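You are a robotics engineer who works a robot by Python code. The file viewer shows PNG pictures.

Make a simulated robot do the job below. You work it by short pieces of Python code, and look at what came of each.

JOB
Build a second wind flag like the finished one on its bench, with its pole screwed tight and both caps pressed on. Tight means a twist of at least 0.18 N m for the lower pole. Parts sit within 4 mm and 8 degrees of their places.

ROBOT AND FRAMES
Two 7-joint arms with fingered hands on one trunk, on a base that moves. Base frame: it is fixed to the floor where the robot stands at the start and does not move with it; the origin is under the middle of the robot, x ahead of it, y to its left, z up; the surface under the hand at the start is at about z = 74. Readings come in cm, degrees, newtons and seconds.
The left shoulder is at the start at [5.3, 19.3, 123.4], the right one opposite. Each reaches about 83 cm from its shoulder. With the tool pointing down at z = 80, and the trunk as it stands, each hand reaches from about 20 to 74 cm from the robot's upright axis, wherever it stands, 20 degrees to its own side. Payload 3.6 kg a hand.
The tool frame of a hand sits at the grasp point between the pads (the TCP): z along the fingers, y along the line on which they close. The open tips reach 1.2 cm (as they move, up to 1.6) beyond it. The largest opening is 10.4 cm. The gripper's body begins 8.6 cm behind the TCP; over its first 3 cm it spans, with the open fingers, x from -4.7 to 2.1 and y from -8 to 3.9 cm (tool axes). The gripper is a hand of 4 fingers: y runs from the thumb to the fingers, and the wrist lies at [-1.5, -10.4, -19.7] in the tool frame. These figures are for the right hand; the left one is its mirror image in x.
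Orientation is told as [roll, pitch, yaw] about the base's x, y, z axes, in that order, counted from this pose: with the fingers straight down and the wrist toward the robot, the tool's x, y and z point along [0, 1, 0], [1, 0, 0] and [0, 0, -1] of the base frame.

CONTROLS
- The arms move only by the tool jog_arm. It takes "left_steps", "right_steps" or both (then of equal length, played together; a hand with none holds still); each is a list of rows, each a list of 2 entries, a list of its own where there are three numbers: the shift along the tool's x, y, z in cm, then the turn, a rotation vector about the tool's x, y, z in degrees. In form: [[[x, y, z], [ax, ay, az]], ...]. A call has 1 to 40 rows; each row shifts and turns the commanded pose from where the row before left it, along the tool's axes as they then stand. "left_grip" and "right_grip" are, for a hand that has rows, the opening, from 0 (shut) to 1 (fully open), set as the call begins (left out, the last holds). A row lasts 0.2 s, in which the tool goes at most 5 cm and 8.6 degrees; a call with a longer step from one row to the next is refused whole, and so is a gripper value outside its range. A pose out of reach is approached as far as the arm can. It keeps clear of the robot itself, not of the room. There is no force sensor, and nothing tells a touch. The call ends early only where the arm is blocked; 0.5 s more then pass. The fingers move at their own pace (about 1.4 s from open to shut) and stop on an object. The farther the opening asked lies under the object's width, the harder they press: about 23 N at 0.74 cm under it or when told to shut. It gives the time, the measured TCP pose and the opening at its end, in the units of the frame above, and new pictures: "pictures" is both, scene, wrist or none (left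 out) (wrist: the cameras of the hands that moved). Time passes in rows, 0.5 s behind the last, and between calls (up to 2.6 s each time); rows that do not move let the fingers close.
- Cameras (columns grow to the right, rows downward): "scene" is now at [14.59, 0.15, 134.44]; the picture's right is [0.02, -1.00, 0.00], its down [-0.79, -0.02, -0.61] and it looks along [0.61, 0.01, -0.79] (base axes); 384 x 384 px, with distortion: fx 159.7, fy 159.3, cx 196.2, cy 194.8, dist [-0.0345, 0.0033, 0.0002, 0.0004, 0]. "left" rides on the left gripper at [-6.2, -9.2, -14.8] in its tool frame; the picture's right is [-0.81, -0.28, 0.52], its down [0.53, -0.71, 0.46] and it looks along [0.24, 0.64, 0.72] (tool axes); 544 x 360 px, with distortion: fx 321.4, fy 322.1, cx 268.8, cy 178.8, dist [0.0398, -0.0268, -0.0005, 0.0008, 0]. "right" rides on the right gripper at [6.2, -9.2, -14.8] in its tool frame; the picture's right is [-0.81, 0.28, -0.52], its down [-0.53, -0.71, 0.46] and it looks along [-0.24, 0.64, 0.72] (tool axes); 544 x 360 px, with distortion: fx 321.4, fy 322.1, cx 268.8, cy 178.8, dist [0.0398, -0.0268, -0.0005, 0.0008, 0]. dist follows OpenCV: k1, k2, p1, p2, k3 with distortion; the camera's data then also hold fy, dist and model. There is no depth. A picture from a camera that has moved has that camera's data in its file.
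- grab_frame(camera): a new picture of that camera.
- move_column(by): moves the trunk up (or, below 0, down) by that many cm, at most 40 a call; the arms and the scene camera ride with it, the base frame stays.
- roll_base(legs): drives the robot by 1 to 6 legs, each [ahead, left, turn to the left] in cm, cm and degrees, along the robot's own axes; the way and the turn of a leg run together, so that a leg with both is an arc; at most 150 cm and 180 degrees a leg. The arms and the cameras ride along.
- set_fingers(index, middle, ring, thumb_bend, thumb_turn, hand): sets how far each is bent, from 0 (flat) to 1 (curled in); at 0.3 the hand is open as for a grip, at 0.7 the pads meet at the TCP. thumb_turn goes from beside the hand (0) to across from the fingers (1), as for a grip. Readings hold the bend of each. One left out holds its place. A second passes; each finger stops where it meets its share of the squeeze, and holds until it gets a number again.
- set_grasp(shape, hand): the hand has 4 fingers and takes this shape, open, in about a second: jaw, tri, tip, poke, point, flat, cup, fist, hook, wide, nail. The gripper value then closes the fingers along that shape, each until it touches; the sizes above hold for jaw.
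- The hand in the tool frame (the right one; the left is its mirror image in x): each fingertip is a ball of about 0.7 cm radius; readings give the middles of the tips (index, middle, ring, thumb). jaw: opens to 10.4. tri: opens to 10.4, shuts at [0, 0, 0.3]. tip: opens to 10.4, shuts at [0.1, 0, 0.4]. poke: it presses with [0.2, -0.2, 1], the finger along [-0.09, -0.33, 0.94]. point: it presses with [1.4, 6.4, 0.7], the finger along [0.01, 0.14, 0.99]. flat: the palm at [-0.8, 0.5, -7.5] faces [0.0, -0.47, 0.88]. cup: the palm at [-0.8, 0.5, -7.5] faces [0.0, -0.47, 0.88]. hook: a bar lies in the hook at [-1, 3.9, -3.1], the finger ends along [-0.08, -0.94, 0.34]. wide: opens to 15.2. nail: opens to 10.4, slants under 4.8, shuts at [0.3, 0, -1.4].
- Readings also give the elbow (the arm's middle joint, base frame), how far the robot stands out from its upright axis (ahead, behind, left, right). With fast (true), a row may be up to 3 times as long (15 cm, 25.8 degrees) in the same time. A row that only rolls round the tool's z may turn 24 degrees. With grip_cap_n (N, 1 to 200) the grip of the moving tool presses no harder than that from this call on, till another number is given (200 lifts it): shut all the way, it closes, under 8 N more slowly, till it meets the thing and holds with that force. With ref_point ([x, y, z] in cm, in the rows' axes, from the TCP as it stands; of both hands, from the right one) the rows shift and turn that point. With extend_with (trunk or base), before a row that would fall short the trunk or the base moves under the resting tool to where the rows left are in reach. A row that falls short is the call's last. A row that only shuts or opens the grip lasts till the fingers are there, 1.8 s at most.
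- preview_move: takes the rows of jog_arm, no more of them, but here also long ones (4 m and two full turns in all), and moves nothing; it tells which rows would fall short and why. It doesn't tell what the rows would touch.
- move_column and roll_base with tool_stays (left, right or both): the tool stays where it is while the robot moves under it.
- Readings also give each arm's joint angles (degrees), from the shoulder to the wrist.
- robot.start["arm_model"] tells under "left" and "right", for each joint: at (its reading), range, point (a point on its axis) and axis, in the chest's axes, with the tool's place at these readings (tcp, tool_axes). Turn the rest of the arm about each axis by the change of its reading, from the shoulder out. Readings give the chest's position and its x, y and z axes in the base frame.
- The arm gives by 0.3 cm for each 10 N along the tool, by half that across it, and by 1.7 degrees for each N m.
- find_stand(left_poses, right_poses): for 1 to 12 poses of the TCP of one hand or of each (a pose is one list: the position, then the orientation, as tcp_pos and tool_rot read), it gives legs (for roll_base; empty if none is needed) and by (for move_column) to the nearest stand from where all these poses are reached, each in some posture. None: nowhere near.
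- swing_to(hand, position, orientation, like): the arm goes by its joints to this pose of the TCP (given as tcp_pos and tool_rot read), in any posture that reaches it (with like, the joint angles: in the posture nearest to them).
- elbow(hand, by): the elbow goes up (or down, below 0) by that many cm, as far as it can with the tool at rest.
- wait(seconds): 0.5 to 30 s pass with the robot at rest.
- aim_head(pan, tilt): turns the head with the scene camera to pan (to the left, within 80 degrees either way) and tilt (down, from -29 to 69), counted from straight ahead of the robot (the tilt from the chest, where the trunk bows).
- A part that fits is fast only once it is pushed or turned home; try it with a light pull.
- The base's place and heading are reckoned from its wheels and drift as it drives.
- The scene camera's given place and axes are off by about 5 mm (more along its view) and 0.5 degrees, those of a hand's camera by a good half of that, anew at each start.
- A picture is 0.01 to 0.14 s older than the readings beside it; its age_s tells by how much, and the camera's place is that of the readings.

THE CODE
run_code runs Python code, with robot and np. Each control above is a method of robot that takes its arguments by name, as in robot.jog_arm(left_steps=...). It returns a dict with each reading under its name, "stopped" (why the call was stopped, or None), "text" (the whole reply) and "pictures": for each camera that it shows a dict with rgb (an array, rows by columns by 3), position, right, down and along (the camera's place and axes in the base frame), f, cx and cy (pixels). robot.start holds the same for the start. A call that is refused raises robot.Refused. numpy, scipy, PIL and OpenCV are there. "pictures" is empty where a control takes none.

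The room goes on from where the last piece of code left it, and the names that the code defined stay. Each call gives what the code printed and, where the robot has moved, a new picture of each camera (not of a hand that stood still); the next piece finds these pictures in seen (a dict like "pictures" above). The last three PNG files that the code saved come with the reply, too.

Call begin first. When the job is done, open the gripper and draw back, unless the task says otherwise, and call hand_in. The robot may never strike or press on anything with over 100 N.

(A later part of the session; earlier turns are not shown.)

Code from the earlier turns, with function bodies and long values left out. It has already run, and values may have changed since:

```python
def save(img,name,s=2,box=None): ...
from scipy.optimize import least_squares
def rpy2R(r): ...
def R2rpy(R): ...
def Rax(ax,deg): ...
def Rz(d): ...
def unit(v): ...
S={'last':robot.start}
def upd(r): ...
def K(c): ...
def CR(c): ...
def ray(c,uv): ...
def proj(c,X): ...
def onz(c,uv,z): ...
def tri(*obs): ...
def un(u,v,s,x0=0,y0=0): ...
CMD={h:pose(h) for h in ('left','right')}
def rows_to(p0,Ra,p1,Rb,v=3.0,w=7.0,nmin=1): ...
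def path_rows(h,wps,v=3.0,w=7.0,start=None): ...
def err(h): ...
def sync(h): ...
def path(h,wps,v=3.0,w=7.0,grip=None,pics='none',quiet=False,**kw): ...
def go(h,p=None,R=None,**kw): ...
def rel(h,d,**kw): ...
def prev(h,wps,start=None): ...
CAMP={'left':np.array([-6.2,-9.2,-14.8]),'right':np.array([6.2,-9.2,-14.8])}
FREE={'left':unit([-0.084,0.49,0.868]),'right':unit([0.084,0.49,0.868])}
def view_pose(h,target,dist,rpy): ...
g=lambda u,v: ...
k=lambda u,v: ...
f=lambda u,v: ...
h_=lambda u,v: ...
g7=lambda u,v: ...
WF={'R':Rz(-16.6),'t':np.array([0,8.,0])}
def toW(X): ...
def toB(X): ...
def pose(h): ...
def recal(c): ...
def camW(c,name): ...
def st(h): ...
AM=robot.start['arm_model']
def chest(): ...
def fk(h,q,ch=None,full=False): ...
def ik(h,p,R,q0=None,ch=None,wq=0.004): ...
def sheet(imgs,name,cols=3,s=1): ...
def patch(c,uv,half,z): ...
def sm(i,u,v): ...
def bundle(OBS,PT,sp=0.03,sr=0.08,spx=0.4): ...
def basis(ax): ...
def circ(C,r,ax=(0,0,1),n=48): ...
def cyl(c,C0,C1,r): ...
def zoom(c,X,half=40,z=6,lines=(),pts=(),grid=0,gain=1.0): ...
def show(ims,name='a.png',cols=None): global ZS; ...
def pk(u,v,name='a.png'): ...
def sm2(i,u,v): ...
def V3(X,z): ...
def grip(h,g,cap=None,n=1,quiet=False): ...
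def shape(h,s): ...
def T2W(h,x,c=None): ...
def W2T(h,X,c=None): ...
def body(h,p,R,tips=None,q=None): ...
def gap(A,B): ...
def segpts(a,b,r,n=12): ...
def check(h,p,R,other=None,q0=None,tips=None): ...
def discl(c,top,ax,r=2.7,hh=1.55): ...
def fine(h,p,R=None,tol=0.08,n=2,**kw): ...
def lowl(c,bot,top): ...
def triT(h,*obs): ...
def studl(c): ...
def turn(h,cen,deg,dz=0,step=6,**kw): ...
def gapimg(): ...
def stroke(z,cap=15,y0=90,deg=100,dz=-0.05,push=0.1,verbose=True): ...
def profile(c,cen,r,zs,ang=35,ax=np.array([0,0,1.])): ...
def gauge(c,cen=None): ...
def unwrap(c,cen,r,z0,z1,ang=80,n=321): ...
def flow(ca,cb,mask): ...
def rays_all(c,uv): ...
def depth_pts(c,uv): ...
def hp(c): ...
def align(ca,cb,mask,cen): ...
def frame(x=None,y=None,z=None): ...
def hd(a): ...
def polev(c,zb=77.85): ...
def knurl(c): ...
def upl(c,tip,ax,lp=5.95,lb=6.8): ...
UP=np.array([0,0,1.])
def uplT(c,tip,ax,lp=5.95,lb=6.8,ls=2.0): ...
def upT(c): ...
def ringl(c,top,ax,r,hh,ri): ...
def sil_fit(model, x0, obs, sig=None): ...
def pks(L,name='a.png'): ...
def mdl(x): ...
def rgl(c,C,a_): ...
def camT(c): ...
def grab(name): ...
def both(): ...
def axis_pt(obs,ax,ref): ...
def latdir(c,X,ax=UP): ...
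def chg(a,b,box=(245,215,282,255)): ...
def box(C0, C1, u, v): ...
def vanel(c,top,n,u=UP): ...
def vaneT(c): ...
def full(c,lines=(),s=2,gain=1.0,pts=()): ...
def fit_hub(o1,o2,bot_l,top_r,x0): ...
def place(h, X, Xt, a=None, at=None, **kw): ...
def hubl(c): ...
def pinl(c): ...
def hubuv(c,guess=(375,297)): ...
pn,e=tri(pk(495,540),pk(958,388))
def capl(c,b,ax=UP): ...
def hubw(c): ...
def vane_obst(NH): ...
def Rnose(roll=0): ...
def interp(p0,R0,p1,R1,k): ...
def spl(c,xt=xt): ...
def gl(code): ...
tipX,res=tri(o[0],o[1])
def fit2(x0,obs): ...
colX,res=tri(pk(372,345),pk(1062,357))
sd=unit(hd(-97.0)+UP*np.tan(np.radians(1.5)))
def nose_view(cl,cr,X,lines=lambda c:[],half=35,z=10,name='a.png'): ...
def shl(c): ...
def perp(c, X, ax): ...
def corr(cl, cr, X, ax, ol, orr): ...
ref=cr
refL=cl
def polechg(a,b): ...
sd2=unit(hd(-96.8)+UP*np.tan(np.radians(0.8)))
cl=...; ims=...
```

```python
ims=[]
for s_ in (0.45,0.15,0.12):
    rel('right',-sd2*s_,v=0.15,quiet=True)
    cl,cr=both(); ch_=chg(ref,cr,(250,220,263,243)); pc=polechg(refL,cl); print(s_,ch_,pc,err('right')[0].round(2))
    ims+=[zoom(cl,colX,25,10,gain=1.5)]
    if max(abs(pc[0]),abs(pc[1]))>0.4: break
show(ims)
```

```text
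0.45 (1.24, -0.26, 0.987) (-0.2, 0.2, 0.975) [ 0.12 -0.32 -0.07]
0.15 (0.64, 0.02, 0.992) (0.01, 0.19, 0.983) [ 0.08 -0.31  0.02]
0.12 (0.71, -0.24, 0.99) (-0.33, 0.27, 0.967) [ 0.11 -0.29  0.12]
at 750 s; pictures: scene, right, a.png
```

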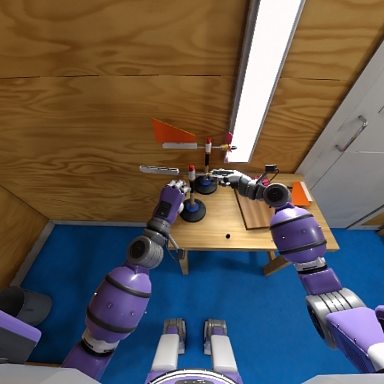

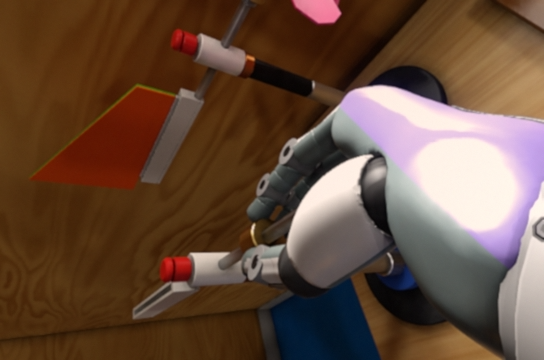

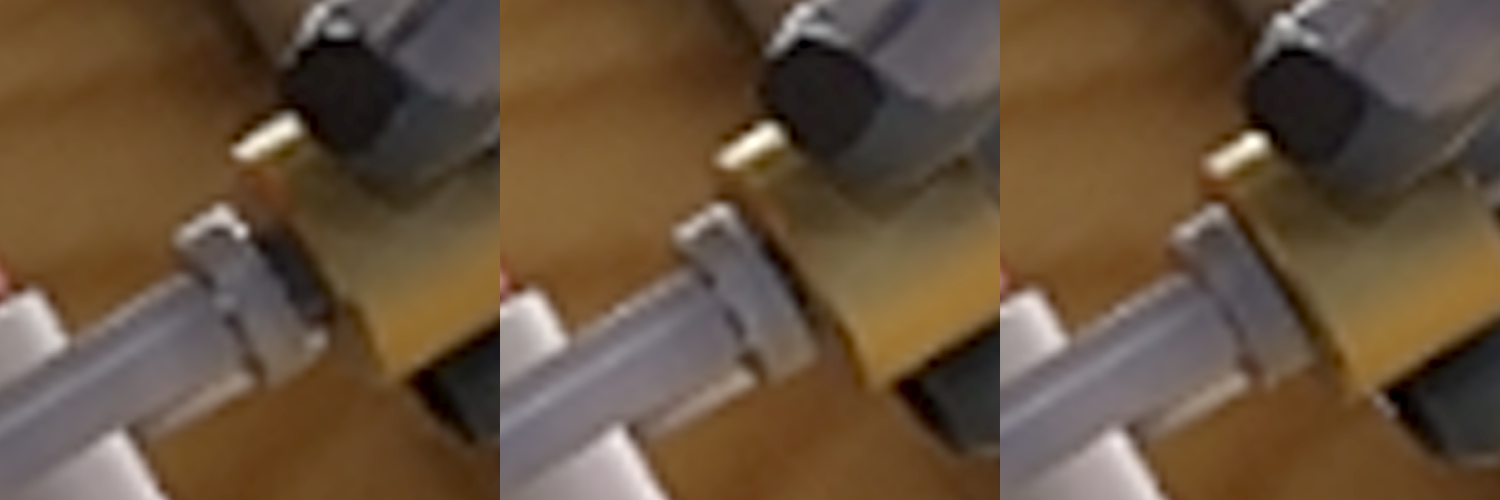

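```python
grip('right',0.45,n=4)
rel('right',sd2*11,v=1.2)
cl,cr=both()
show([zoom(c,tipX-sd*3,55,6,gain=1.5) for c in (cl,cr)])
```

```text
grip 0.45 w 4.67 tips [[1.01, 3.02, 0.38], [-0.8, 3.09, 0.3], [-2.42, -0.69, -5.62], [0.0, -3.2, 0.3]] bend [0.52, 0.52, 0.95, 0.52, 1.0]
r t 755.0 p [ 50.15 -15.57  98.98] rpy [88.2 29.8 -7.7] w 4.67 err [ 0.17 -0.33 -0.05] [ 0.4 -0.2  0.5] J [ 22  29  -2  94  88 -53  52]
at 755 s; pictures: scene, right, a.png
```

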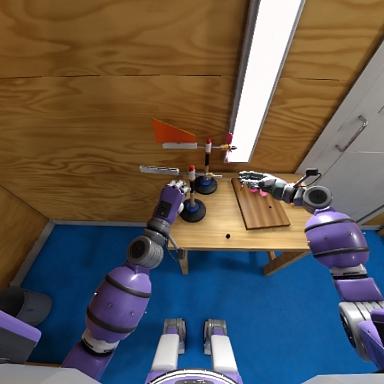

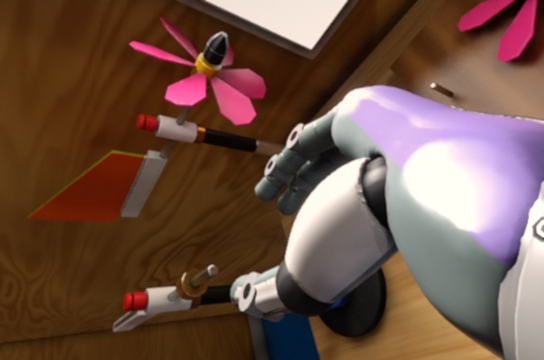

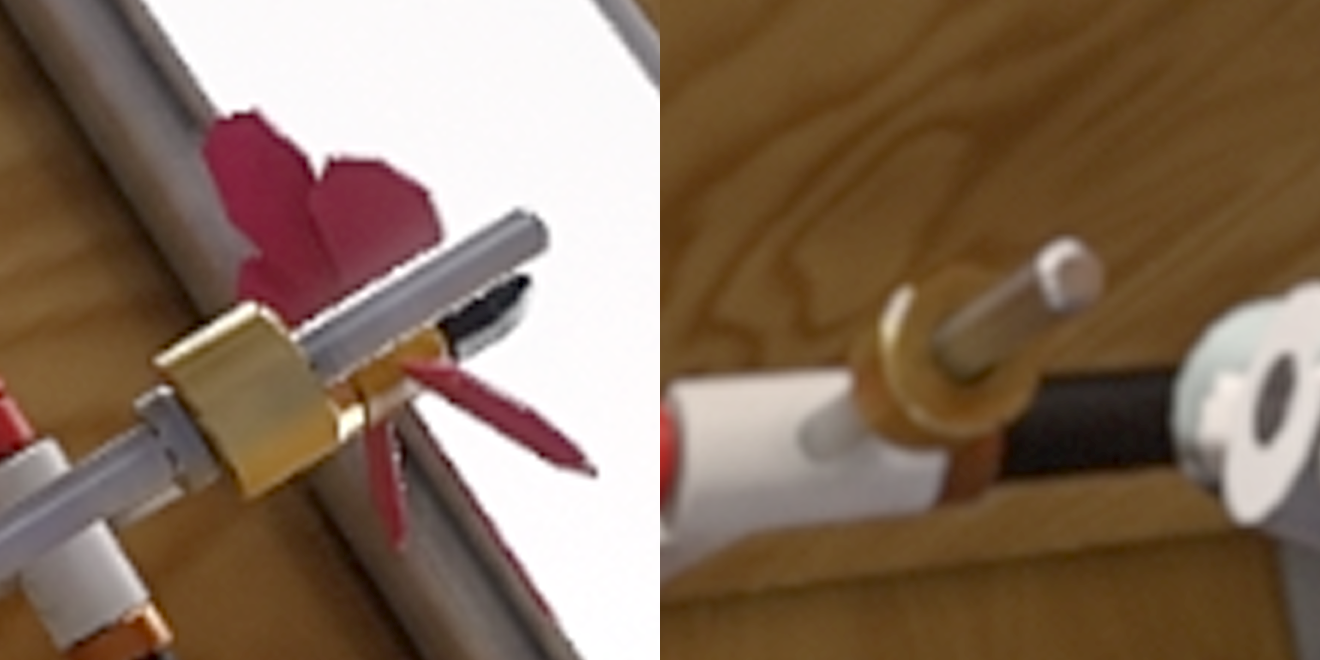

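```python
show([zoom(cr,(205,65),75,8,gain=1.2)])
RH=np.array([65.85,-32.35,78.3])
for rpy in ([0,0,0],[0,0,20],[0,0,-20],[0,0,-40],[0,-15,0]):
    print(rpy); check('right',RH+[0,0,0],rpy); check('right',RH+[0,0,8],rpy)
print(chest())
```

```text
[0, 0, 0]
r [ 65.85 -32.35  78.3 ] q [ 70  17 -36  11  55 -28 -20] e1.59 other24.5 table3.0 {'model': np.float64(11.7), 'wall': np.float64(4.3), 'base': np.float64(26.9), 'vane': np.float64(15.7), 'pole': np.float64(24.8)}
r [ 65.85 -32.35  86.3 ] q [ 67  26 -37  39  45 -45  -1] e0.01 other27.7 table11.0 {'model': np.float64(11.2), 'wall': np.float64(4.0), 'base': np.float64(31.6), 'vane': np.float64(15.1), 'pole': np.float64(24.8)}
[0, 0, 20]
r [ 65.85 -32.35  78.3 ] q [ 70  18 -26  11  67 -36 -55] e3.18 other25.8 table3.0 {'model': np.float64(15.4), 'wall': np.float64(4.4), 'base': np.float64(29.6), 'vane': np.float64(18.7), 'pole': np.float64(28.1)}
r [ 65.85 -32.35  86.3 ] q [ 76  21 -29  14  64 -46 -49] e0.25 other28.2 table11.0 {'model': np.float64(13.4), 'wall': np.float64(4.1), 'base': np.float64(31.9), 'vane': np.float64(18.1), 'pole': np.float64(28.1)}
[0, 0, -20]
r [ 65.85 -32.35  78.3 ] q [ 71  14 -47  12  34 -28  26] e1.00 other23.0 table3.0 {'model': np.float64(8.2), 'wall': np.float64(4.3), 'base': np.float64(25.2), 'vane': np.float64(14.3), 'pole': np.float64(22.7)}
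r [ 65.85 -32.35  86.3 ] q [ 66  25 -39  44  25 -51  33] e0.01 other26.4 table11.0 {'model': np.float64(7.6), 'wall': np.float64(4.0), 'base': np.float64(30.5), 'vane': np.float64(13.6), 'pole': np.float64(22.7)}
[0, 0, -40]
r [ 65.85 -32.35  78.3 ] q [ 72  12 -55  11  20 -37  62] e1.59 other20.7 table3.0 {'model': np.float64(5.6), 'wall': np.float64(4.6), 'base': np.float64(24.9), 'vane': np.float64(11.5), 'pole': np.float64(21.3)}
r [ 65.85 -32.35  86.3 ] q [ 69  21 -44  38  15 -59  59] e0.01 other24.1 table11.0 {'model': np.float64(4.2), 'wall': np.float64(4.3), 'base': np.float64(29.6), 'vane': np.float64(14.3), 'pole': np.float64(22.2)}
[0, -15, 0]
r [ 65.85 -32.35  78.3 ] q [ 60  21 -35  25  64 -14 -24] e0.05 other25.1 table2.2 {'model': np.float64(14.3), 'wall': np.float64(5.3), 'base': np.float64(24.9), 'vane': np.float64(16.1), 'pole': np.float64(24.5)}
r [ 65.85 -32.35  86.3 ] q [ 53  31 -31  55  36 -32   8] e0.01 other26.5 table10.2 {'model': np.float64(12.9), 'wall': np.float64(5.0), 'base': np.float64(30.1), 'vane': np.float64(14.2), 'pole': np.float64(24.5)}
(array([  1.15,   0.05, 128.5 ]), array([[ 0.97, -0.  ,  0.26],
       [ 0.  ,  1.  ,  0.  ],
       [-0.26,  0.  ,  0.97]]))
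at 755 s; pictures: a.png
```

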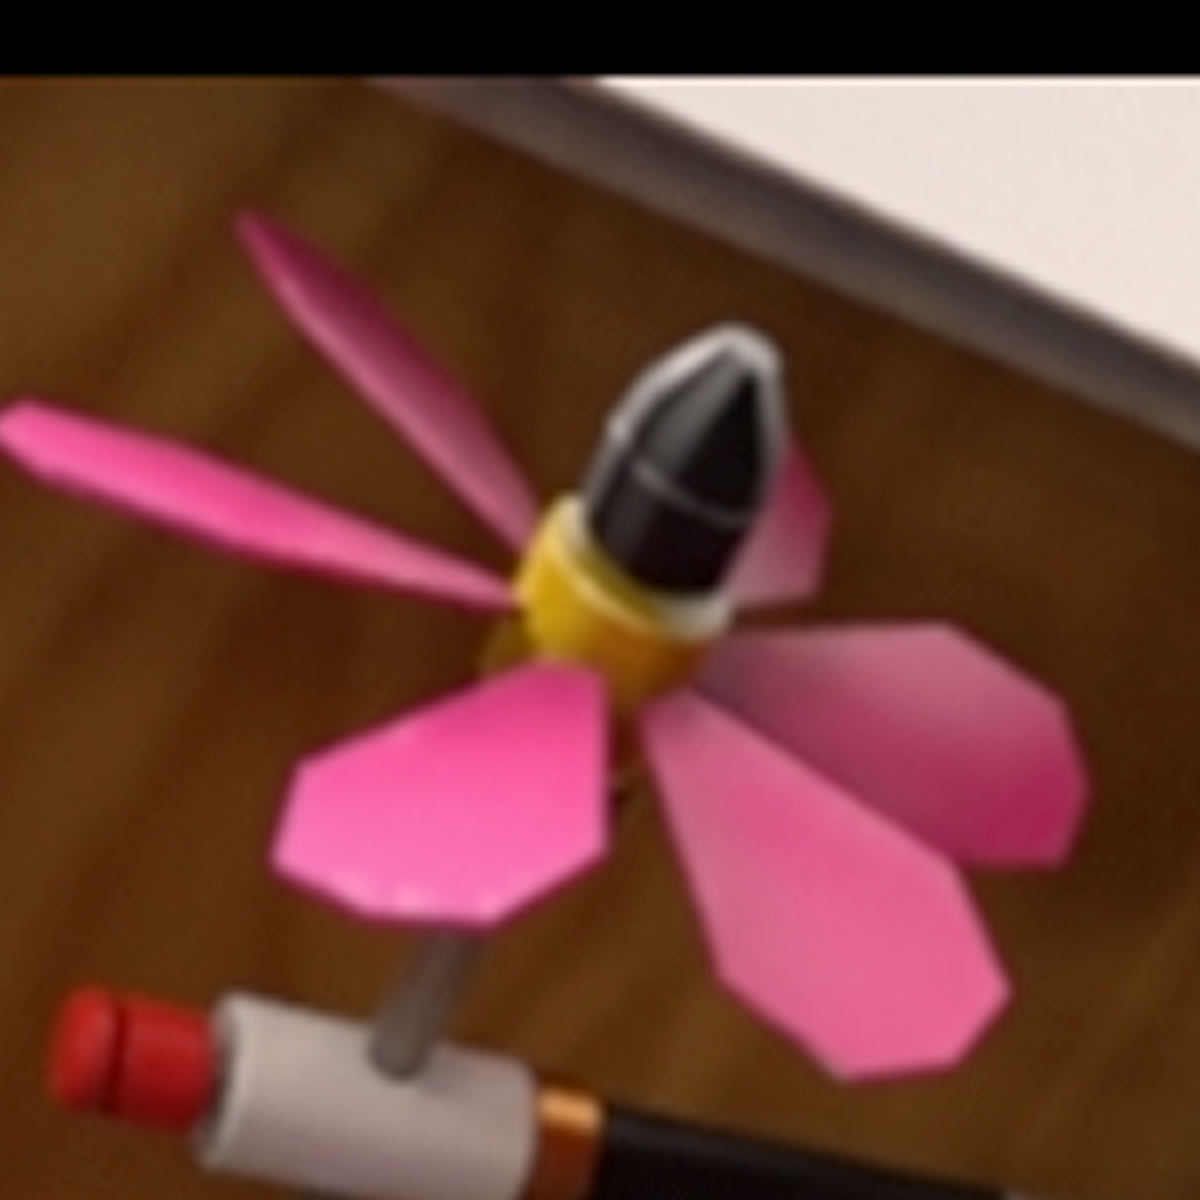

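```python
rel('left',[-3,2,0],v=1.5)
p_,R_=CMD['right']
pa=np.array([52,-27,95.]); 
q=None
for p,R in interp(p_,R_,pa,rpy2R([0,0,0]),5): q=check('right',p,R,q0=q)
go('right',pa,[0,0,0],v=2,w=7)
r=upd(robot.move_column(by=-10,tool_stays='both')); print(r['stopped']); st('right'); st('left'); print(chest())
for rpy in ([0,0,0],[0,0,20],[0,0,-20]):
    print(rpy); check('right',RH+[0,0,0],rpy); check('right',RH+[0,0,8],rpy)
```

```text
l t 756.0 p [41.42  5.89 99.27] rpy [  0.1 -62.  -20. ] w 0.0 err [0.17 0.1  0.08] [ 0.  -0.   0.1] J [  -9    6  -13  122  106   -6 -106]
r [ 50.39 -17.59  98.22] q [ 26  36  -6  96  79 -57  50] e0.00 other20.7 table20.9 {'model': np.float64(8.6), 'wall': np.float64(19.7), 'base': np.float64(25.0), 'vane': np.float64(7.3), 'pole': np.float64(17.4)}
r [ 50.79 -19.94  97.42] q [ 32  41 -11  97  70 -62  46] e0.00 other23.1 table20.9 {'model': np.float64(9.5), 'wall': np.float64(19.1), 'base': np.float64(26.3), 'vane': np.float64(9.4), 'pole': np.float64(19.7)}
r [ 51.2  -22.3   96.61] q [ 37  44 -17  99  60 -66  42] e0.00 other25.6 table20.5 {'model': np.float64(10.8), 'wall': np.float64(18.6), 'base': np.float64(27.5), 'vane': np.float64(11.9), 'pole': np.float64(22.0)}
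r [ 51.6  -24.65  95.81] q [ 41  46 -24 101  49 -69  37] e0.00 other26.0 table20.1 {'model': np.float64(12.1), 'wall': np.float64(18.3), 'base': np.float64(28.4), 'vane': np.float64(14.4), 'pole': np.float64(24.2)}
r [ 52. -27.  95.] q [ 44  47 -30 104  36 -71  32] e0.00 other23.6 table19.7 {'model': np.float64(12.8), 'wall': np.float64(18.1), 'base': np.float64(29.4), 'vane': np.float64(15.2), 'pole': np.float64(22.2)}
r t 759.3 p [ 52.37 -27.26  95.05] rpy [ 0.4 -0.1  0.4] w 4.67 err [ 0.37 -0.26  0.05] [ 0.4 -0.1  0.4] J [ 45  48 -31 102  37 -70  32]
None
r t 761.2 p [ 52.31 -27.26  95.08] rpy [ 0.5 -0.1  0.2] w 4.67 err [ 0.31 -0.26  0.08] [ 0.5 -0.1  0.2] J [ 58  53 -24 115  44 -84  34]
l t 761.2 p [41.4   5.83 99.33] rpy [  0.2 -62.2 -20.1] w 0.0 err [0.15 0.04 0.14] [ 0.  -0.2  0.1] J [   9   32  -31  142  126   27 -115]
(array([  4.63,  -0.  , 120.26]), array([[ 0.9 , -0.  ,  0.44],
       [ 0.  ,  1.  ,  0.  ],
       [-0.44,  0.  ,  0.9 ]]))
[0, 0, 0]
r [ 65.85 -32.35  78.3 ] q [ 69  33 -33  58  40 -51   7] e0.01 other31.4 table3.0 {'model': np.float64(11.7), 'wall': np.float64(4.3), 'base': np.float64(26.9), 'vane': np.float64(15.7), 'pole': np.float64(24.8)}
r [ 65.85 -32.35  86.3 ] q [ 72  37 -31  69  41 -63  11] e0.01 other30.9 table11.0 {'model': np.float64(11.2), 'wall': np.float64(4.0), 'base': np.float64(31.6), 'vane': np.float64(15.1), 'pole': np.float64(24.8)}
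[0, 0, 20]
r [ 65.85 -32.35  78.3 ] q [ 72  30 -27  47  57 -53 -30] e0.02 other31.0 table3.0 {'model': np.float64(15.4), 'wall': np.float64(4.4), 'base': np.float64(29.6), 'vane': np.float64(18.7), 'pole': np.float64(28.1)}
r [ 65.85 -32.35  86.3 ] q [ 74  35 -27  60  56 -63 -20] e0.01 other33.5 table11.0 {'model': np.float64(13.4), 'wall': np.float64(4.1), 'base': np.float64(31.9), 'vane': np.float64(18.1), 'pole': np.float64(28.1)}
[0, 0, -20]
r [ 65.85 -32.35  78.3 ] q [ 68  30 -34  61  22 -58  37] e0.01 other29.5 table3.0 {'model': np.float64(8.2), 'wall': np.float64(4.3), 'base': np.float64(25.2), 'vane': np.float64(14.3), 'pole': np.float64(22.7)}
r [ 65.85 -32.35  86.3 ] q [ 72  34 -33  72  26 -70  37] e0.00 other29.8 table11.0 {'model': np.float64(7.6), 'wall': np.float64(4.0), 'base': np.float64(30.5), 'vane': np.float64(13.6), 'pole': np.float64(22.7)}
at 761 s; pictures: scene, right, left
```

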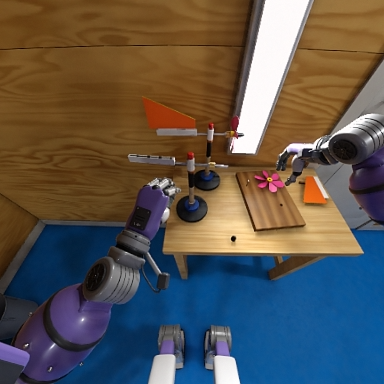

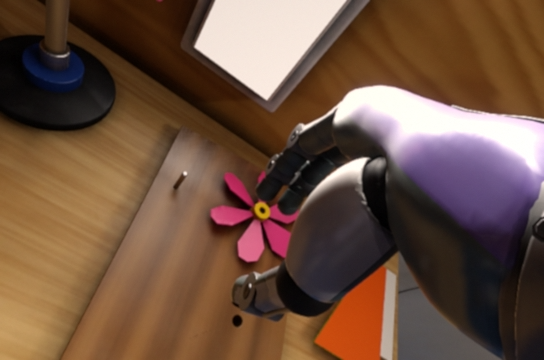

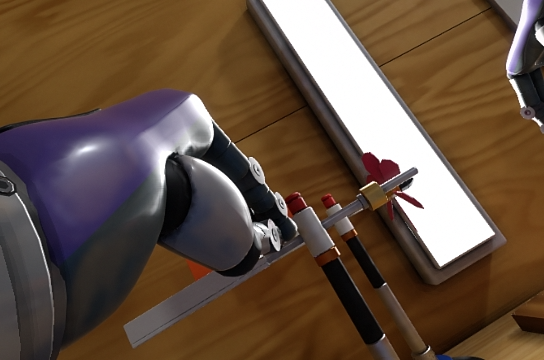

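```python
print(FREE,CAMP)
VP=[]
for rpy,d_ in (([0,0,-10],27),([0,-25,-10],24),([0,-25,25],25),([0,0,25],27),([0,-35,-25],24)):
    p,R=view_pose('right',RH,d_,rpy); print(rpy); check('right',p,R); VP.append((p,R)); print('  cam',(p+R@CAMP['right']-RH).round(1))
```

```text
{'left': array([-0.08,  0.49,  0.87]), 'right': array([0.08, 0.49, 0.87])} {'left': array([ -6.2,  -9.2, -14.8]), 'right': array([  6.2,  -9.2, -14.8])}
[0, 0, -10]
r [ 60.41 -39.99  86.93] q [ 62  48 -25  80  42 -65  21] e0.00 other35.2 table11.6 {'model': np.float64(18.6), 'wall': np.float64(9.2), 'base': np.float64(36.9), 'vane': np.float64(20.5), 'pole': np.float64(30.6)}
  cam [-13.4   0.1  23.4]
[0, -25, -10]
r [ 59.63 -39.6   82.68] q [ 36  44 -12  91  15 -35  35] e0.00 other33.2 table6.1 {'model': np.float64(21.6), 'wall': np.float64(11.6), 'base': np.float64(30.5), 'vane': np.float64(20.3), 'pole': np.float64(29.8)}
  cam [-19.5   1.4  13.9]
[0, -25, 25]
r [ 64.21 -42.27  83.26] q [ 61  34   6  46  80 -56 -71] e0.02 other33.8 table6.6 {'model': np.float64(24.8), 'wall': np.float64(7.1), 'base': np.float64(39.4), 'vane': np.float64(31.2), 'pole': np.float64(40.7)}
  cam [-17.5 -10.5  14.5]
[0, 0, 25]
r [ 65.78 -41.73  86.93] q [ 85  35 -19  33  61 -66 -50] e0.03 other34.8 table11.6 {'model': np.float64(22.3), 'wall': np.float64(3.9), 'base': np.float64(40.1), 'vane': np.float64(27.7), 'pole': np.float64(36.8)}
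  cam [-11.   -7.6  23.4]
[0, -35, -25]
r [ 57.35 -37.45  81.77] q [ 29  36 -15  98 -28 -45  70] e0.01 other28.3 table4.7 {'model': np.float64(19.5), 'wall': np.float64(14.1), 'base': np.float64(23.8), 'vane': np.float64(16.6), 'pole': np.float64(24.2)}
  cam [-20.4   7.3  10.3]
at 761 s; pictures: none, as the robot has not moved
```

```python
CV=[]
for i in (0,4,2):
    go('right',*VP[i],v=2,w=7); CV.append(grab('right'))
show([zoom(c,RH-[0,0,1],90,4,gain=1.2) for c in CV],cols=2)
```

```text
r t 763.5 p [ 60.71 -40.03  86.68] rpy [ 0.1  0.2 -9.6] w 4.67 err [ 0.3  -0.04 -0.25] [0.1 0.2 0.4] J [ 62  47 -24  79  42 -65  19]
r t 765.1 p [ 57.67 -37.68  81.54] rpy [  0.5 -34.7 -24.7] w 4.69 err [ 0.32 -0.23 -0.23] [0.5 0.1 0.6] J [ 29  32 -10  97 -26 -42  64]
r t 767.3 p [ 64.59 -42.38  82.95] rpy [  0.7 -25.3  24.8] w 4.69 err [ 0.37 -0.11 -0.31] [ 0.7 -0.   0.1] J [  96   52 -111   41   19   35   72]
at 767 s; pictures: scene, right, a.png
```

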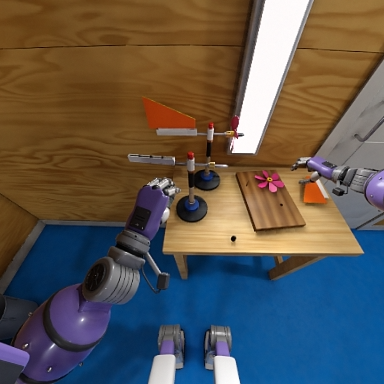

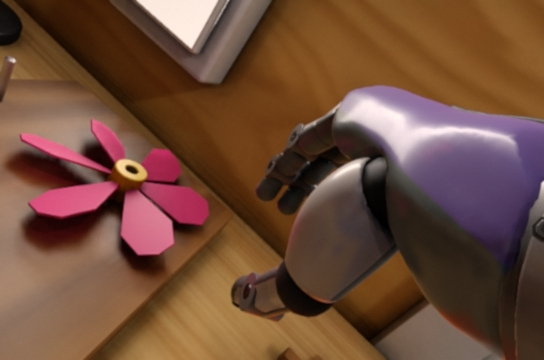

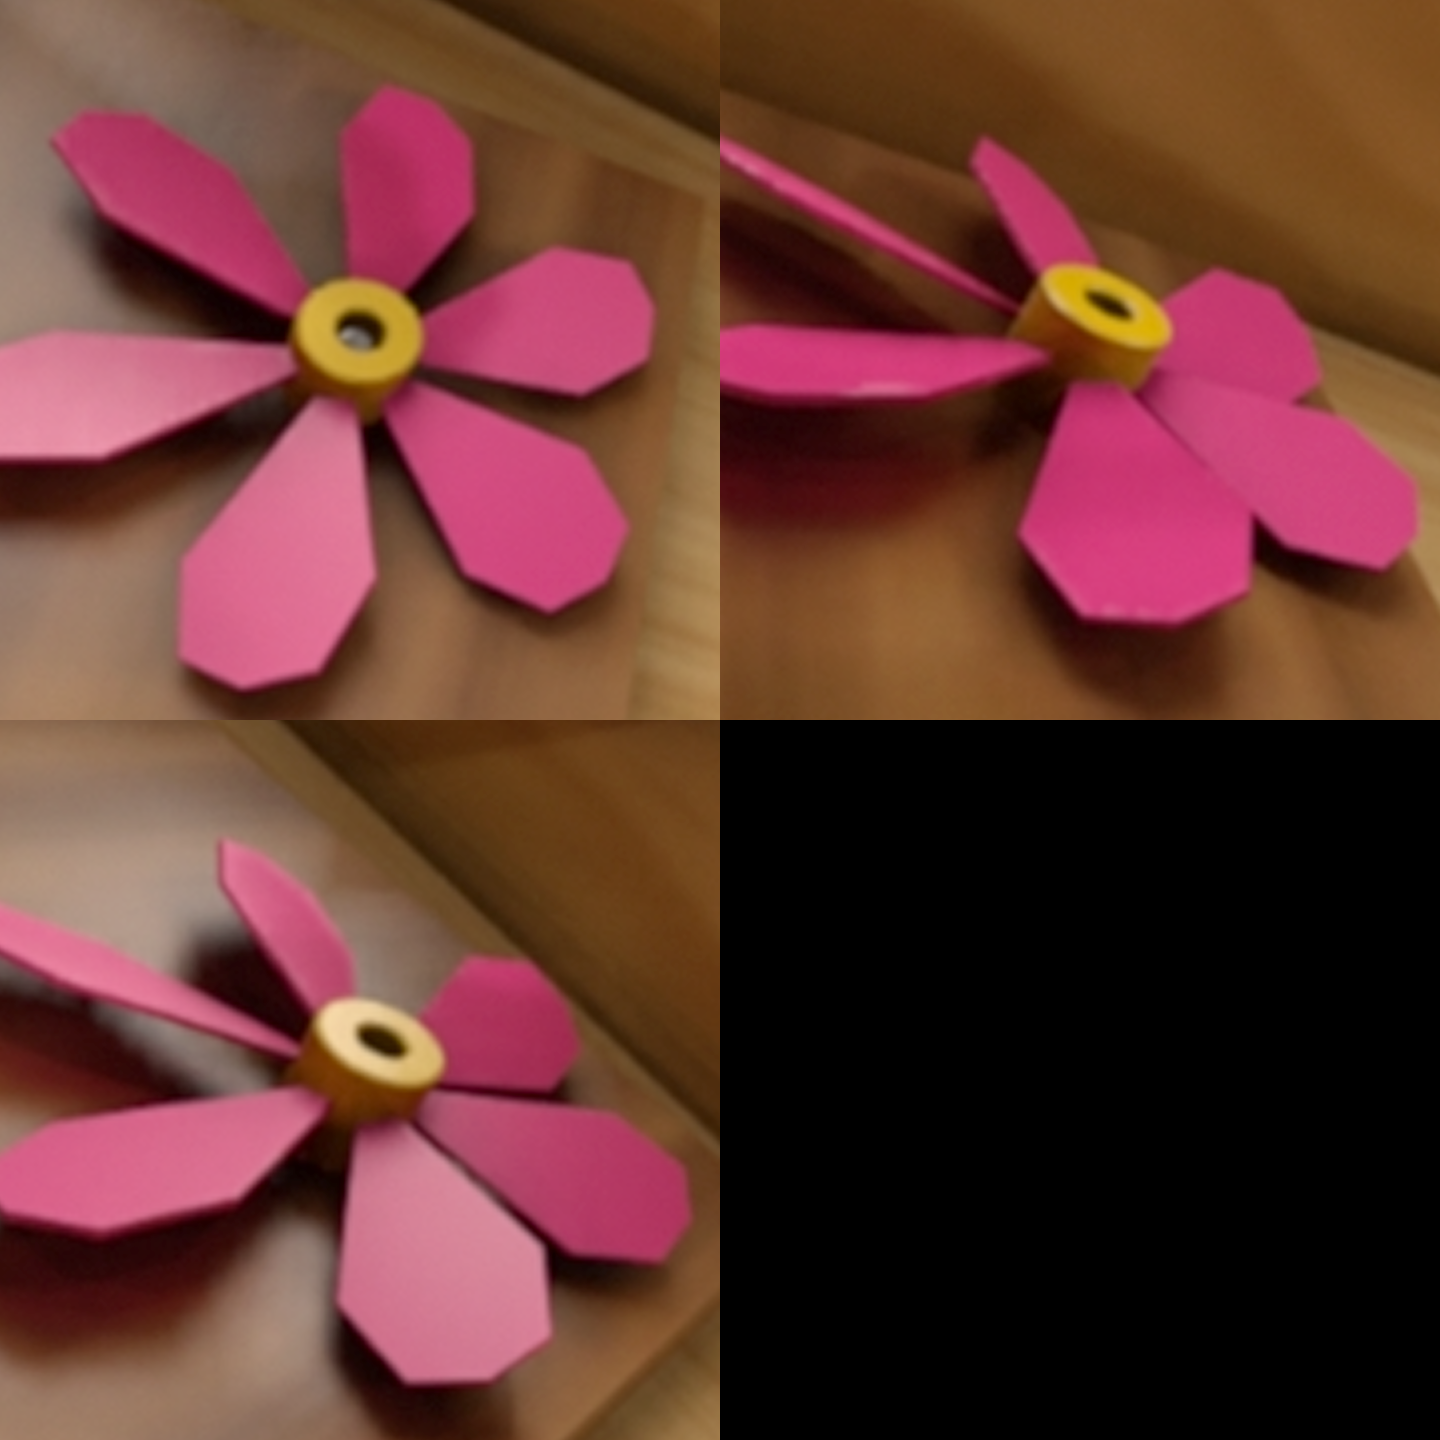

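```python
def t3(*L): 
    X,r=tri(*[pk(*u) for u in L]); return X,r.round(2)
H,r_=t3((360,330),(1108,304),(381,1040)); print(H,r_)
V=[[(315,398),(1073,383),(356,1128)],[(357,402),(1122,385),(408,1124)],[(182,565),(1020,530),(338,1302)],[(376,575),(1255,518),(545,1245)],[(180,660),(1082,617),(405,1383)],[(320,670),(1250,588),(551,1337)],[(244,690),(1178,625),(493,1381)],
 [(607,580),(1418,535),(692,1212)],[(653,305),(1278,291),(557,994)]]
for L in V:
    X,r_=t3(*L); d=X-H; print(d.round(2),'r %.2f ang %.1f'%(np.hypot(*d[:2]),np.degrees(np.arctan2(d[1],d[0]))),r_)
show([zoom(c,H,40,9,gain=1.4,lines=ringl(c,H,UP,1.1,2.0,.42)) for c in CV],'b.png')
```

```text
[ 65.88 -32.26  78.33] [0.11 0.1  0.11]
[-0.39 -0.14 -1.62] r 0.42 ang -160.4 [0.61 0.29 0.52]
[-0.31 -0.84 -1.17] r 0.90 ang -110.2 [0.64 0.08 0.6 ]
[-2.2  -0.51 -3.85] r 2.26 ang -167.0 [2.34 0.74 2.32]
[-2.42 -3.37 -1.01] r 4.15 ang -125.7 [2.03 0.52 2.45]
[-3.44 -1.82 -3.8 ] r 3.89 ang -152.1 [3.08 0.67 3.35]
[-3.67 -3.73 -1.57] r 5.23 ang -134.5 [2.79 0.75 3.35]
[-3.9  -3.03 -2.65] r 4.94 ang -142.1 [3.12 0.75 3.64]
[-2.44 -6.04  0.78] r 6.52 ang -112.0 [0.94 1.51 2.33]
[ 0.74 -3.06  2.3 ] r 3.14 ang -76.4 [1.55 1.13 1.04]
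at 767 s; pictures: b.png
```

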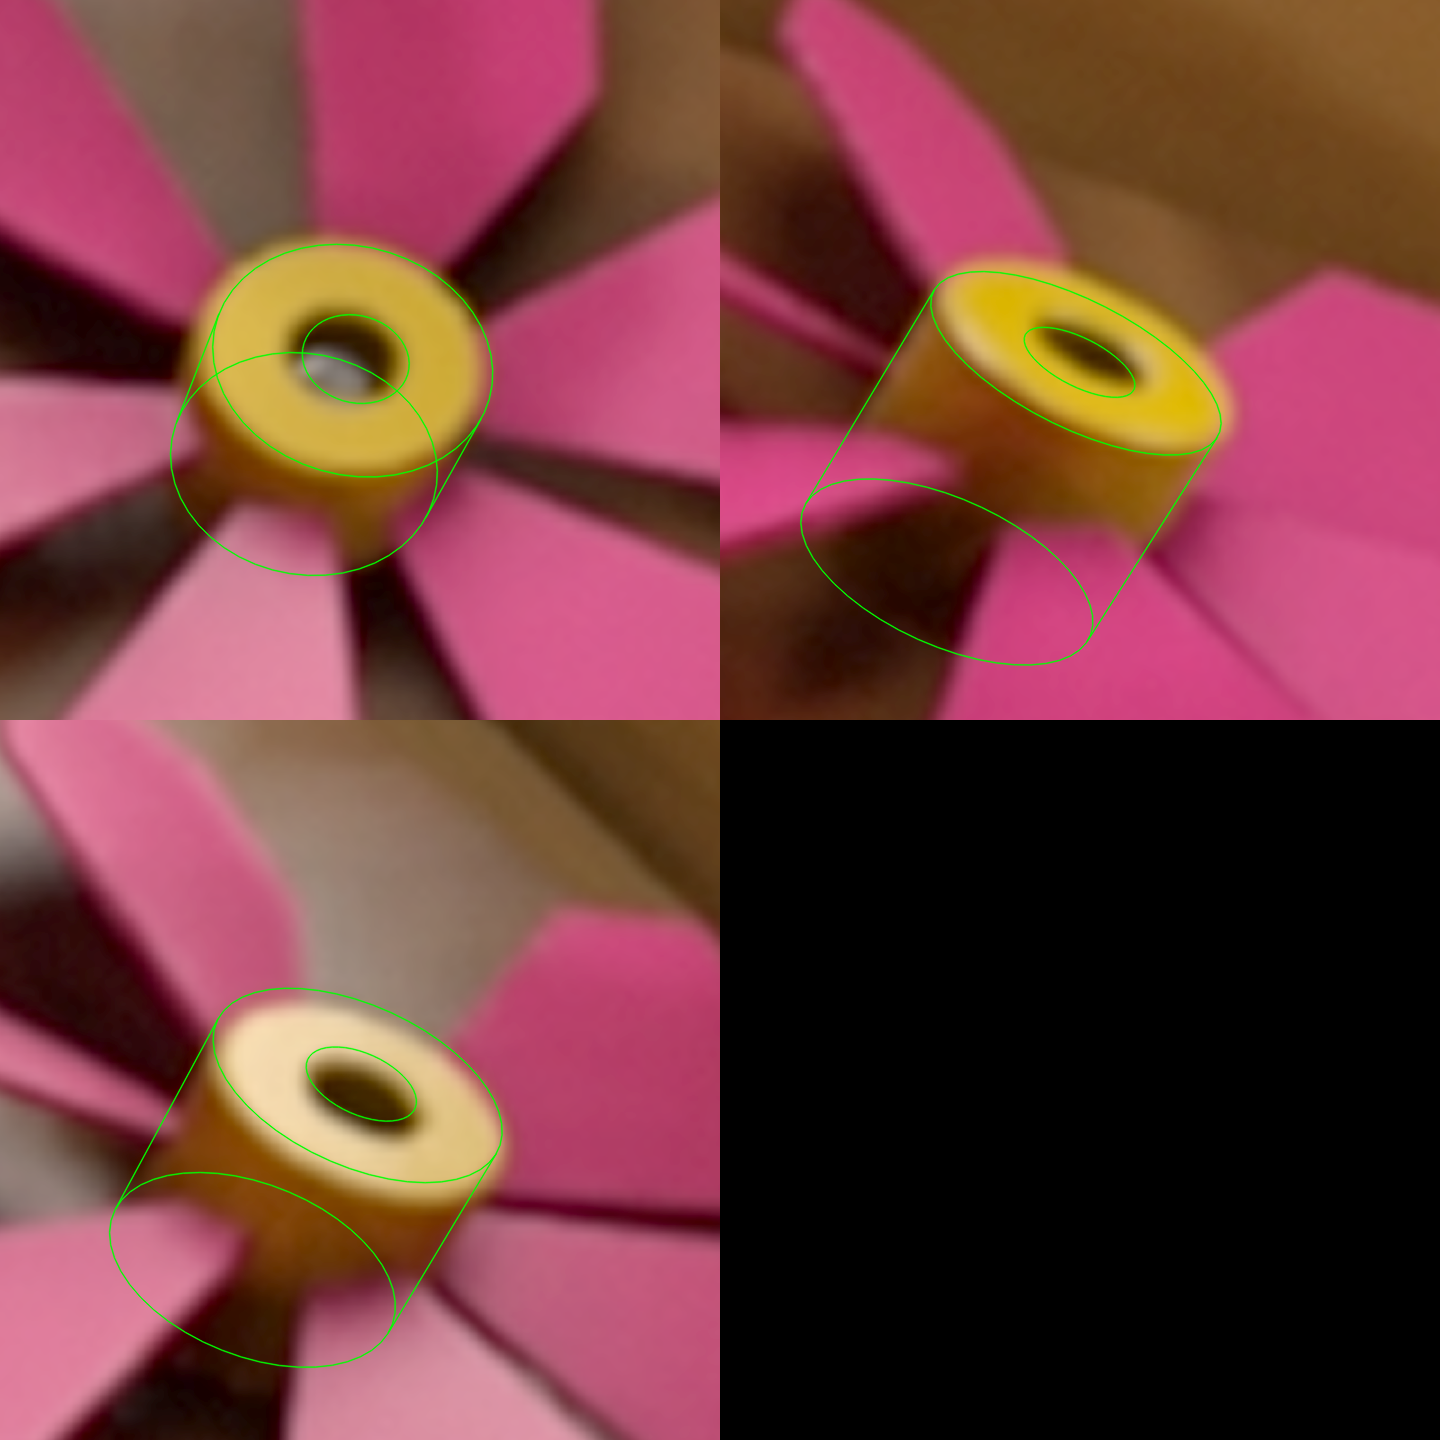

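```python
def petal(x,k,Hc,u=UP,e0=None):
    ph,pit,zm,r0,w0,r1,w1,r2,w2,r3=x
    e0=np.array([1.,0,0]) if e0 is None else e0
    er=Rax(u,ph+60*k)@e0; et=np.cross(u,er); ew=et*np.cos(np.radians(pit))+u*np.sin(np.radians(pit))
    P=[(r0,-w0),(r0,w0),(r1,-w1),(r1,w1),(r2,-w2),(r2,w2),(r3,0)]
    return np.array([Hc+u*zm+er*a+ew*b for a,b in P])
hub_uv=[pk(360,330),pk(1108,304),pk(381,1040)]
obsP=[(0,0,[pk(*L[0])[1] for L in V[:7]]),(1,0,[pk(*L[1])[1] for L in V[:7]]),(2,1,[pk(*L[2])[1] for L in V[:7]])]
obsP.append((0,1,[pk(*u)[1] for u in [(385,398),(408,380),(465,573),(584,450),(552,612),(629,527),(607,580)]]))
obsP.append((2,2,[None,None,pk(570,1253)[1],pk(617,1113)[1],pk(666,1260)[1],pk(687,1165)[1],pk(692,1212)[1]]))
def f_(x):
    r=[]
    for i,k_,U in obsP:
        c=CV[i]; off=hub_uv[i][1]-proj(c,H); Q=proj(c,petal(x,k_,H))+off
        r+=[Q[j]-U[j] for j in range(7) if U[j] is not None]
    return np.concatenate(r)
s=least_squares(f_,[-175,25,-1,1.1,.4,4,1.5,5.3,1,5.7]); RP=s.x; print(RP.round(2),np.sqrt(np.mean(s.fun**2)))
def rotl(c,Hc,u=UP,e0=None,x=None):
    x=RP if x is None else x
    return [petal(x,k,Hc,u,e0)[[0,2,4,6,5,3,1]] for k in range(6)]+ringl(c,Hc,u,1.13,2.0,.42)
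show([zoom(c,H-[0,0,1],90,4,gain=1.2,lines=rotl(c,H)) for c in CV],'b.png',cols=2)
```

```text
[-173.44   21.06   -0.87    1.15    0.36    4.55    1.62    6.25    1.11    6.65] 0.6894187273370176
at 767 s; pictures: b.png
```

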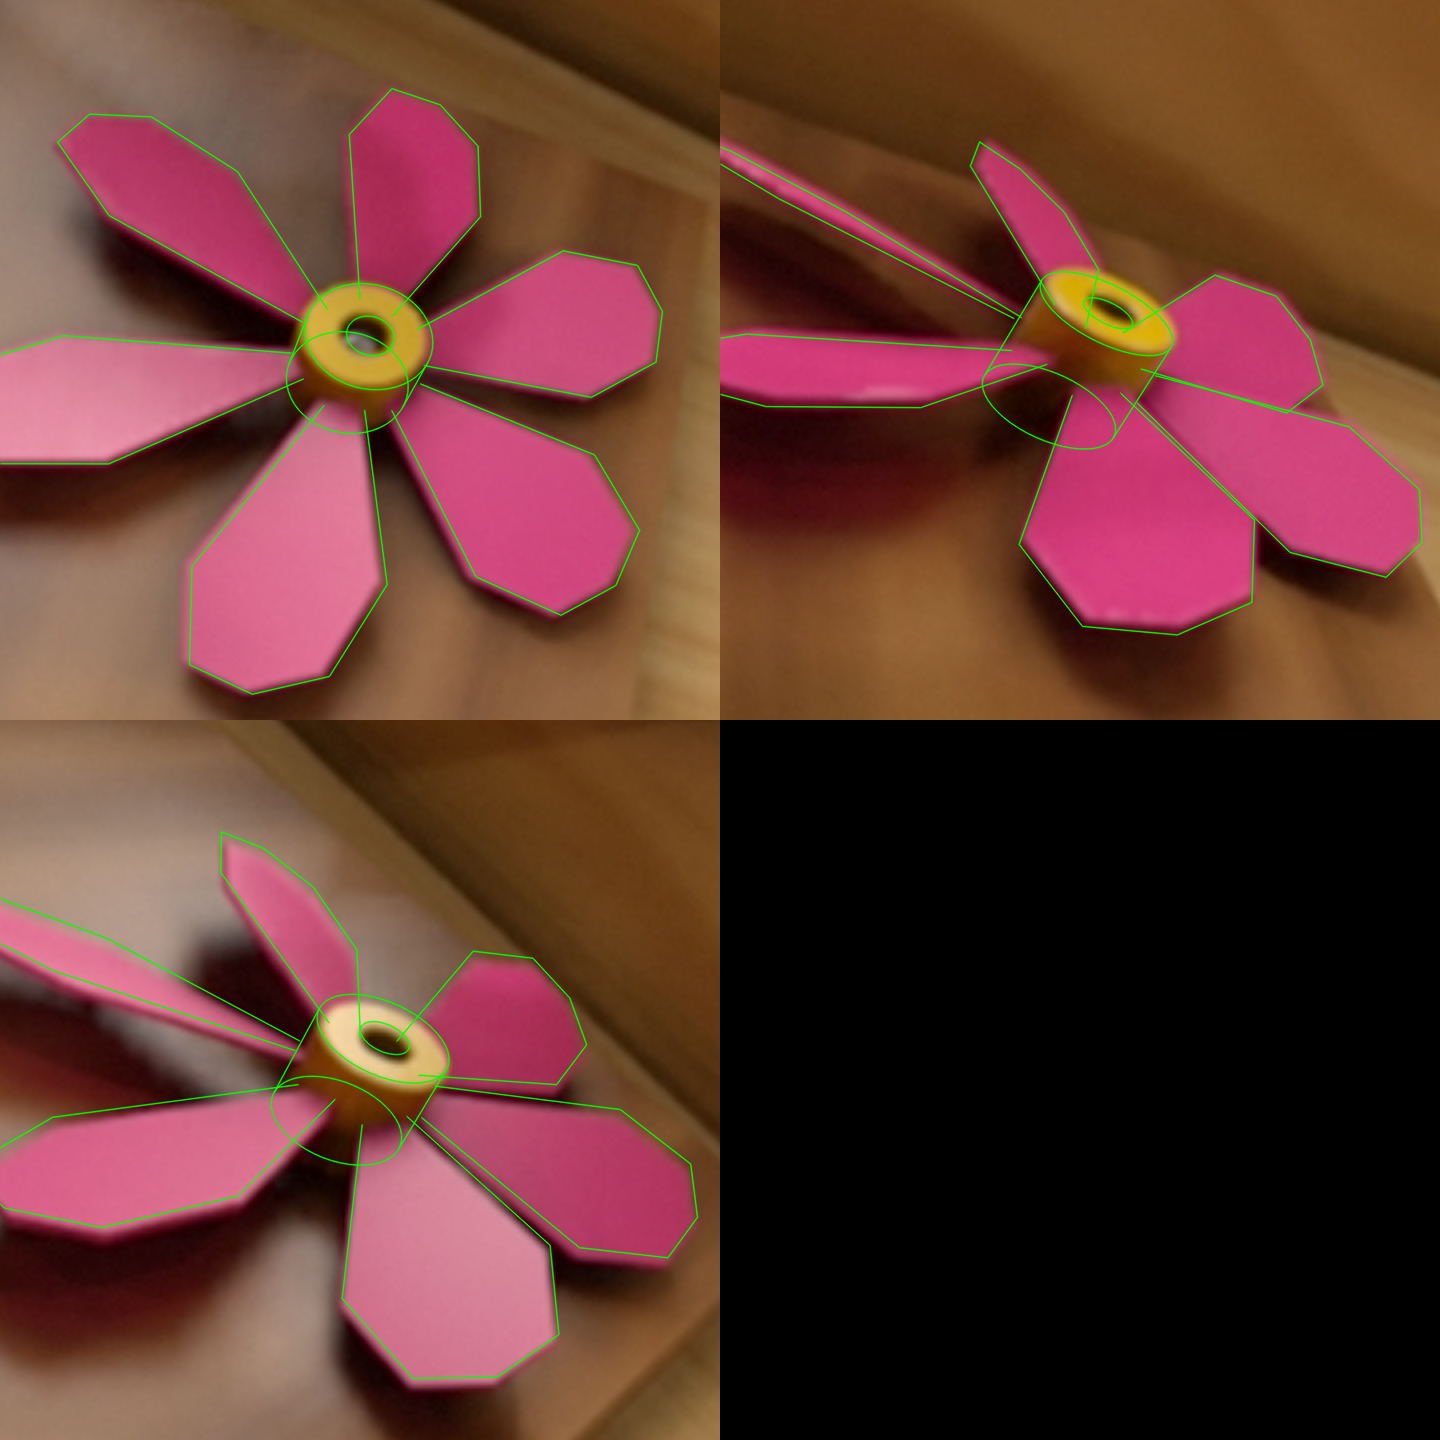

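```python
print(S['last']['right_elbow'] if 'right_elbow' in S['last'] else [k for k in S['last']])
ph=H+[0,0,9]; yawR=-23.4
q=ik('right',np.array([60,-36,90.]),[0,0,0],q0=[62,47,-24,79,42,-65,19])[0]; print(q)
go('right',[60,-36,90.],[0,0,0],v=2,w=6)
print(toW(S['last']['right_elbow']))
```

```text
[37.04, -24.77, 111.15]
[ 63.7   48.36 -24.81  85.72  46.85 -69.33  13.75]
r t 771.2 p [ 60.43 -36.39  89.91] rpy [0.3 0.  0.5] w 4.69 err [ 0.43 -0.39 -0.09] [0.3 0.  0.5] J [  59   26    6   84 -153   84  172]
[ 24.34 -33.35  97.19]
at 771 s; pictures: scene, right
```

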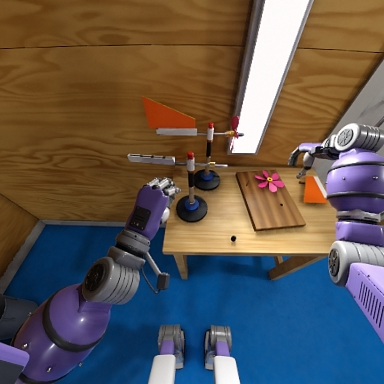

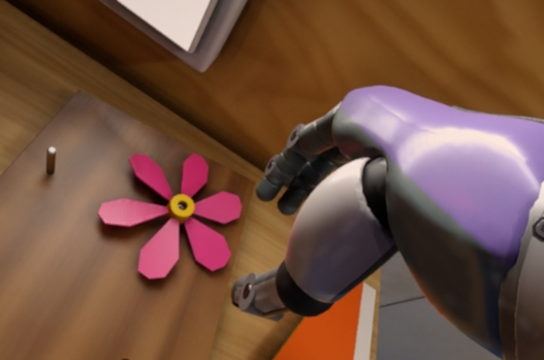

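```python
print(AM['right']['range'])
def swing(h,p,R,like):
    if np.shape(R)==(3,): R=rpy2R(R)
    r=upd(robot.swing_to(hand=h,position=[float(t) for t in toB(np.array(p,float))],orientation=[float(t) for t in R2rpy(WF['R'].T@R)],like=[float(t) for t in like]))
    CMD[h]=(np.array(p,float),R); st(h); print(r['stopped']); return r
pf=np.array([46,-42,96.]); Rf=rpy2R([0,-25,0])
q=ik('right',pf,Rf,q0=[45,45,-24,90,42,-50,19]); print(q)
prev('right',[(pf,Rf)])
```

```text
[[-66.0, 170.0], [-23.0, 147.0], [-147.0, 147.0], [2.0, 144.0], [-164.0, 164.0], [-115.0, 115.0], [-172.0, 172.0]]
(array([  8.41,  42.44,  34.34, 122.36,  52.07, -56.02,   0.66]), np.float64(0.004883383853248873))
every row is in reach
right fingertips at the last pose, as now bent (base frame): [[59.1, -17.5, 96.8], [59.6, -19.2, 96.8], [54.3, -22.6, 100.6], [53.8, -20.1, 94.2]]
at 771 s; pictures: scene
```

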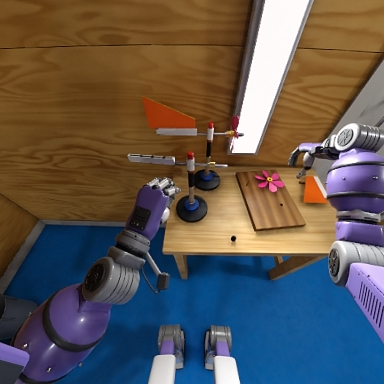

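```python
qc=np.array(S['last']['right_joint angles'])
for rpy in ([0,-50,0],[0,-60,0],[0,-60,-10],[0,-70,0]):
    pf=np.array([54,-40,98.]); qa=ik('right',pf,rpy,q0=qc); qb=ik('right',pf,rpy,q0=[30,35,0,100,40,-20,10])
    P=np.array([fk('right',qa[0]+(qb[0]-qa[0])*t)[0] for t in np.linspace(0,1,11)])
    print(rpy,qa[0].round(0),round(qa[1],2),qb[0].round(0),round(qb[1],2),'dev',np.abs(P-pf).max(0).round(1))
```

```text
[0, -50, 0] [  29.   13.   35.  113. -125.   47.  144.] 0.01 [ 13.  42.  19. 113.  38. -20.   7.] 0.0 dev [ 1.1  2.8 13.6]
[0, -60, 0] [  33.    3.   43.  110. -110.   46.  121.] 0.01 [ 11.  40.  17. 110.  37.  -4.   6.] 0.0 dev [ 1.7  1.9 11.5]
[0, -60, -10] [  20.   17.   24.  115. -143.   18.  165.] 0.01 [ 17.  22.  21. 115.  24. -15.   2.] 0.0 dev [0.7 2.  6.3]
[0, -70, 0] [  10.   43.    9.  104. -127.  -17.  170.] 0.01 [ 12.  38.  13. 104.  33.  13.   7.] 0.0 dev [0.3 2.  5.6]
at 771 s; pictures: none, as the robot has not moved
```

```python
pf=np.array([54,-42,98.])
go('right',pf,[0,-55,-5],v=2,w=6)
qb=ik('right',pf,[0,-55,-5],q0=[30,35,0,100,40,-20,10])[0]
swing('right',pf,[0,-55,-5],qb)
```

```text
r t 773.7 p [ 54.41 -42.18  97.75] rpy [  0.9 -54.8  -5.4] w 4.69 err [ 0.41 -0.18 -0.25] [0.5 0.2 0.3] J [  28   13   35  110 -122   37  140]
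r t 777.3 p [ 54.09 -42.03  98.11] rpy [ -0.4 -54.9  -4.7] w 4.69 err [ 0.09 -0.03  0.11] [-0.2  0.1 -0. ] J [ 14  36  20 112  32 -15   8]
None
at 777 s; pictures: scene, right
```

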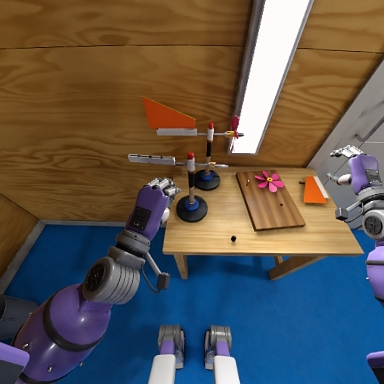

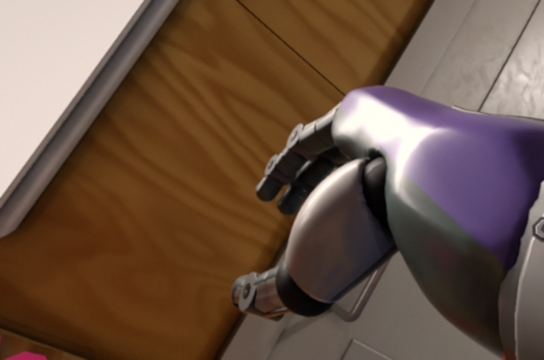

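```python
go('right',[60,-35,90],[0,0,-15],v=2,w=6)
shape('right','tip')
grip('right',0.9,n=3)
check('right',H+[0,0,4],[0,0,yawR]); check('right',H+[0,0,-0.5],[0,0,yawR])
fine('right',H+[0,0,4],[0,0,yawR],v=1.5,w=5)
cr=grab('right')
show([full(cr,rotl(cr,H),s=2,pts=[T2W('right',t,cr) for t in S['last']['right_fingertips']])])
```

```text
r t 779.7 p [ 59.89 -34.83  89.95] rpy [  0.1   0.2 -14.9] w 4.69 err [-0.11  0.17 -0.05] [0.1 0.2 0.1] J [ 58  30  -5  90  21 -84  18]
grip 0.9 w 8.92 tips [[-0.06, 5.37, 0.32], [-0.81, -0.38, -4.73], [-2.42, -0.69, -5.62], [-0.01, -5.44, 0.31]] bend [0.34, 0.93, 0.95, 0.36, 0.98]
r [ 65.88 -32.26  82.33] q [ 65  20 -12  67   8 -70  27] e0.00 other26.3 table7.0 {'model': np.float64(6.9), 'wall': np.float64(2.2), 'base': np.float64(27.4), 'vane': np.float64(13.4), 'pole': np.float64(22.4)}
r [ 65.88 -32.26  77.83] q [ 64  19 -12  60   6 -62  27] e0.00 other25.5 table2.5 {'model': np.float64(7.7), 'wall': np.float64(2.5), 'base': np.float64(24.7), 'vane': np.float64(14.3), 'pole': np.float64(22.4)}
r t 784.1 p [ 65.96 -32.25  82.44] rpy [ -0.1   0.1 -23.2] w 8.92 err [ 0.08  0.04 -0.04] [-0.1  0.1  0.2] J [ 65  20 -12  67   8 -70  26]
at 784 s; pictures: scene, right, a.png
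```

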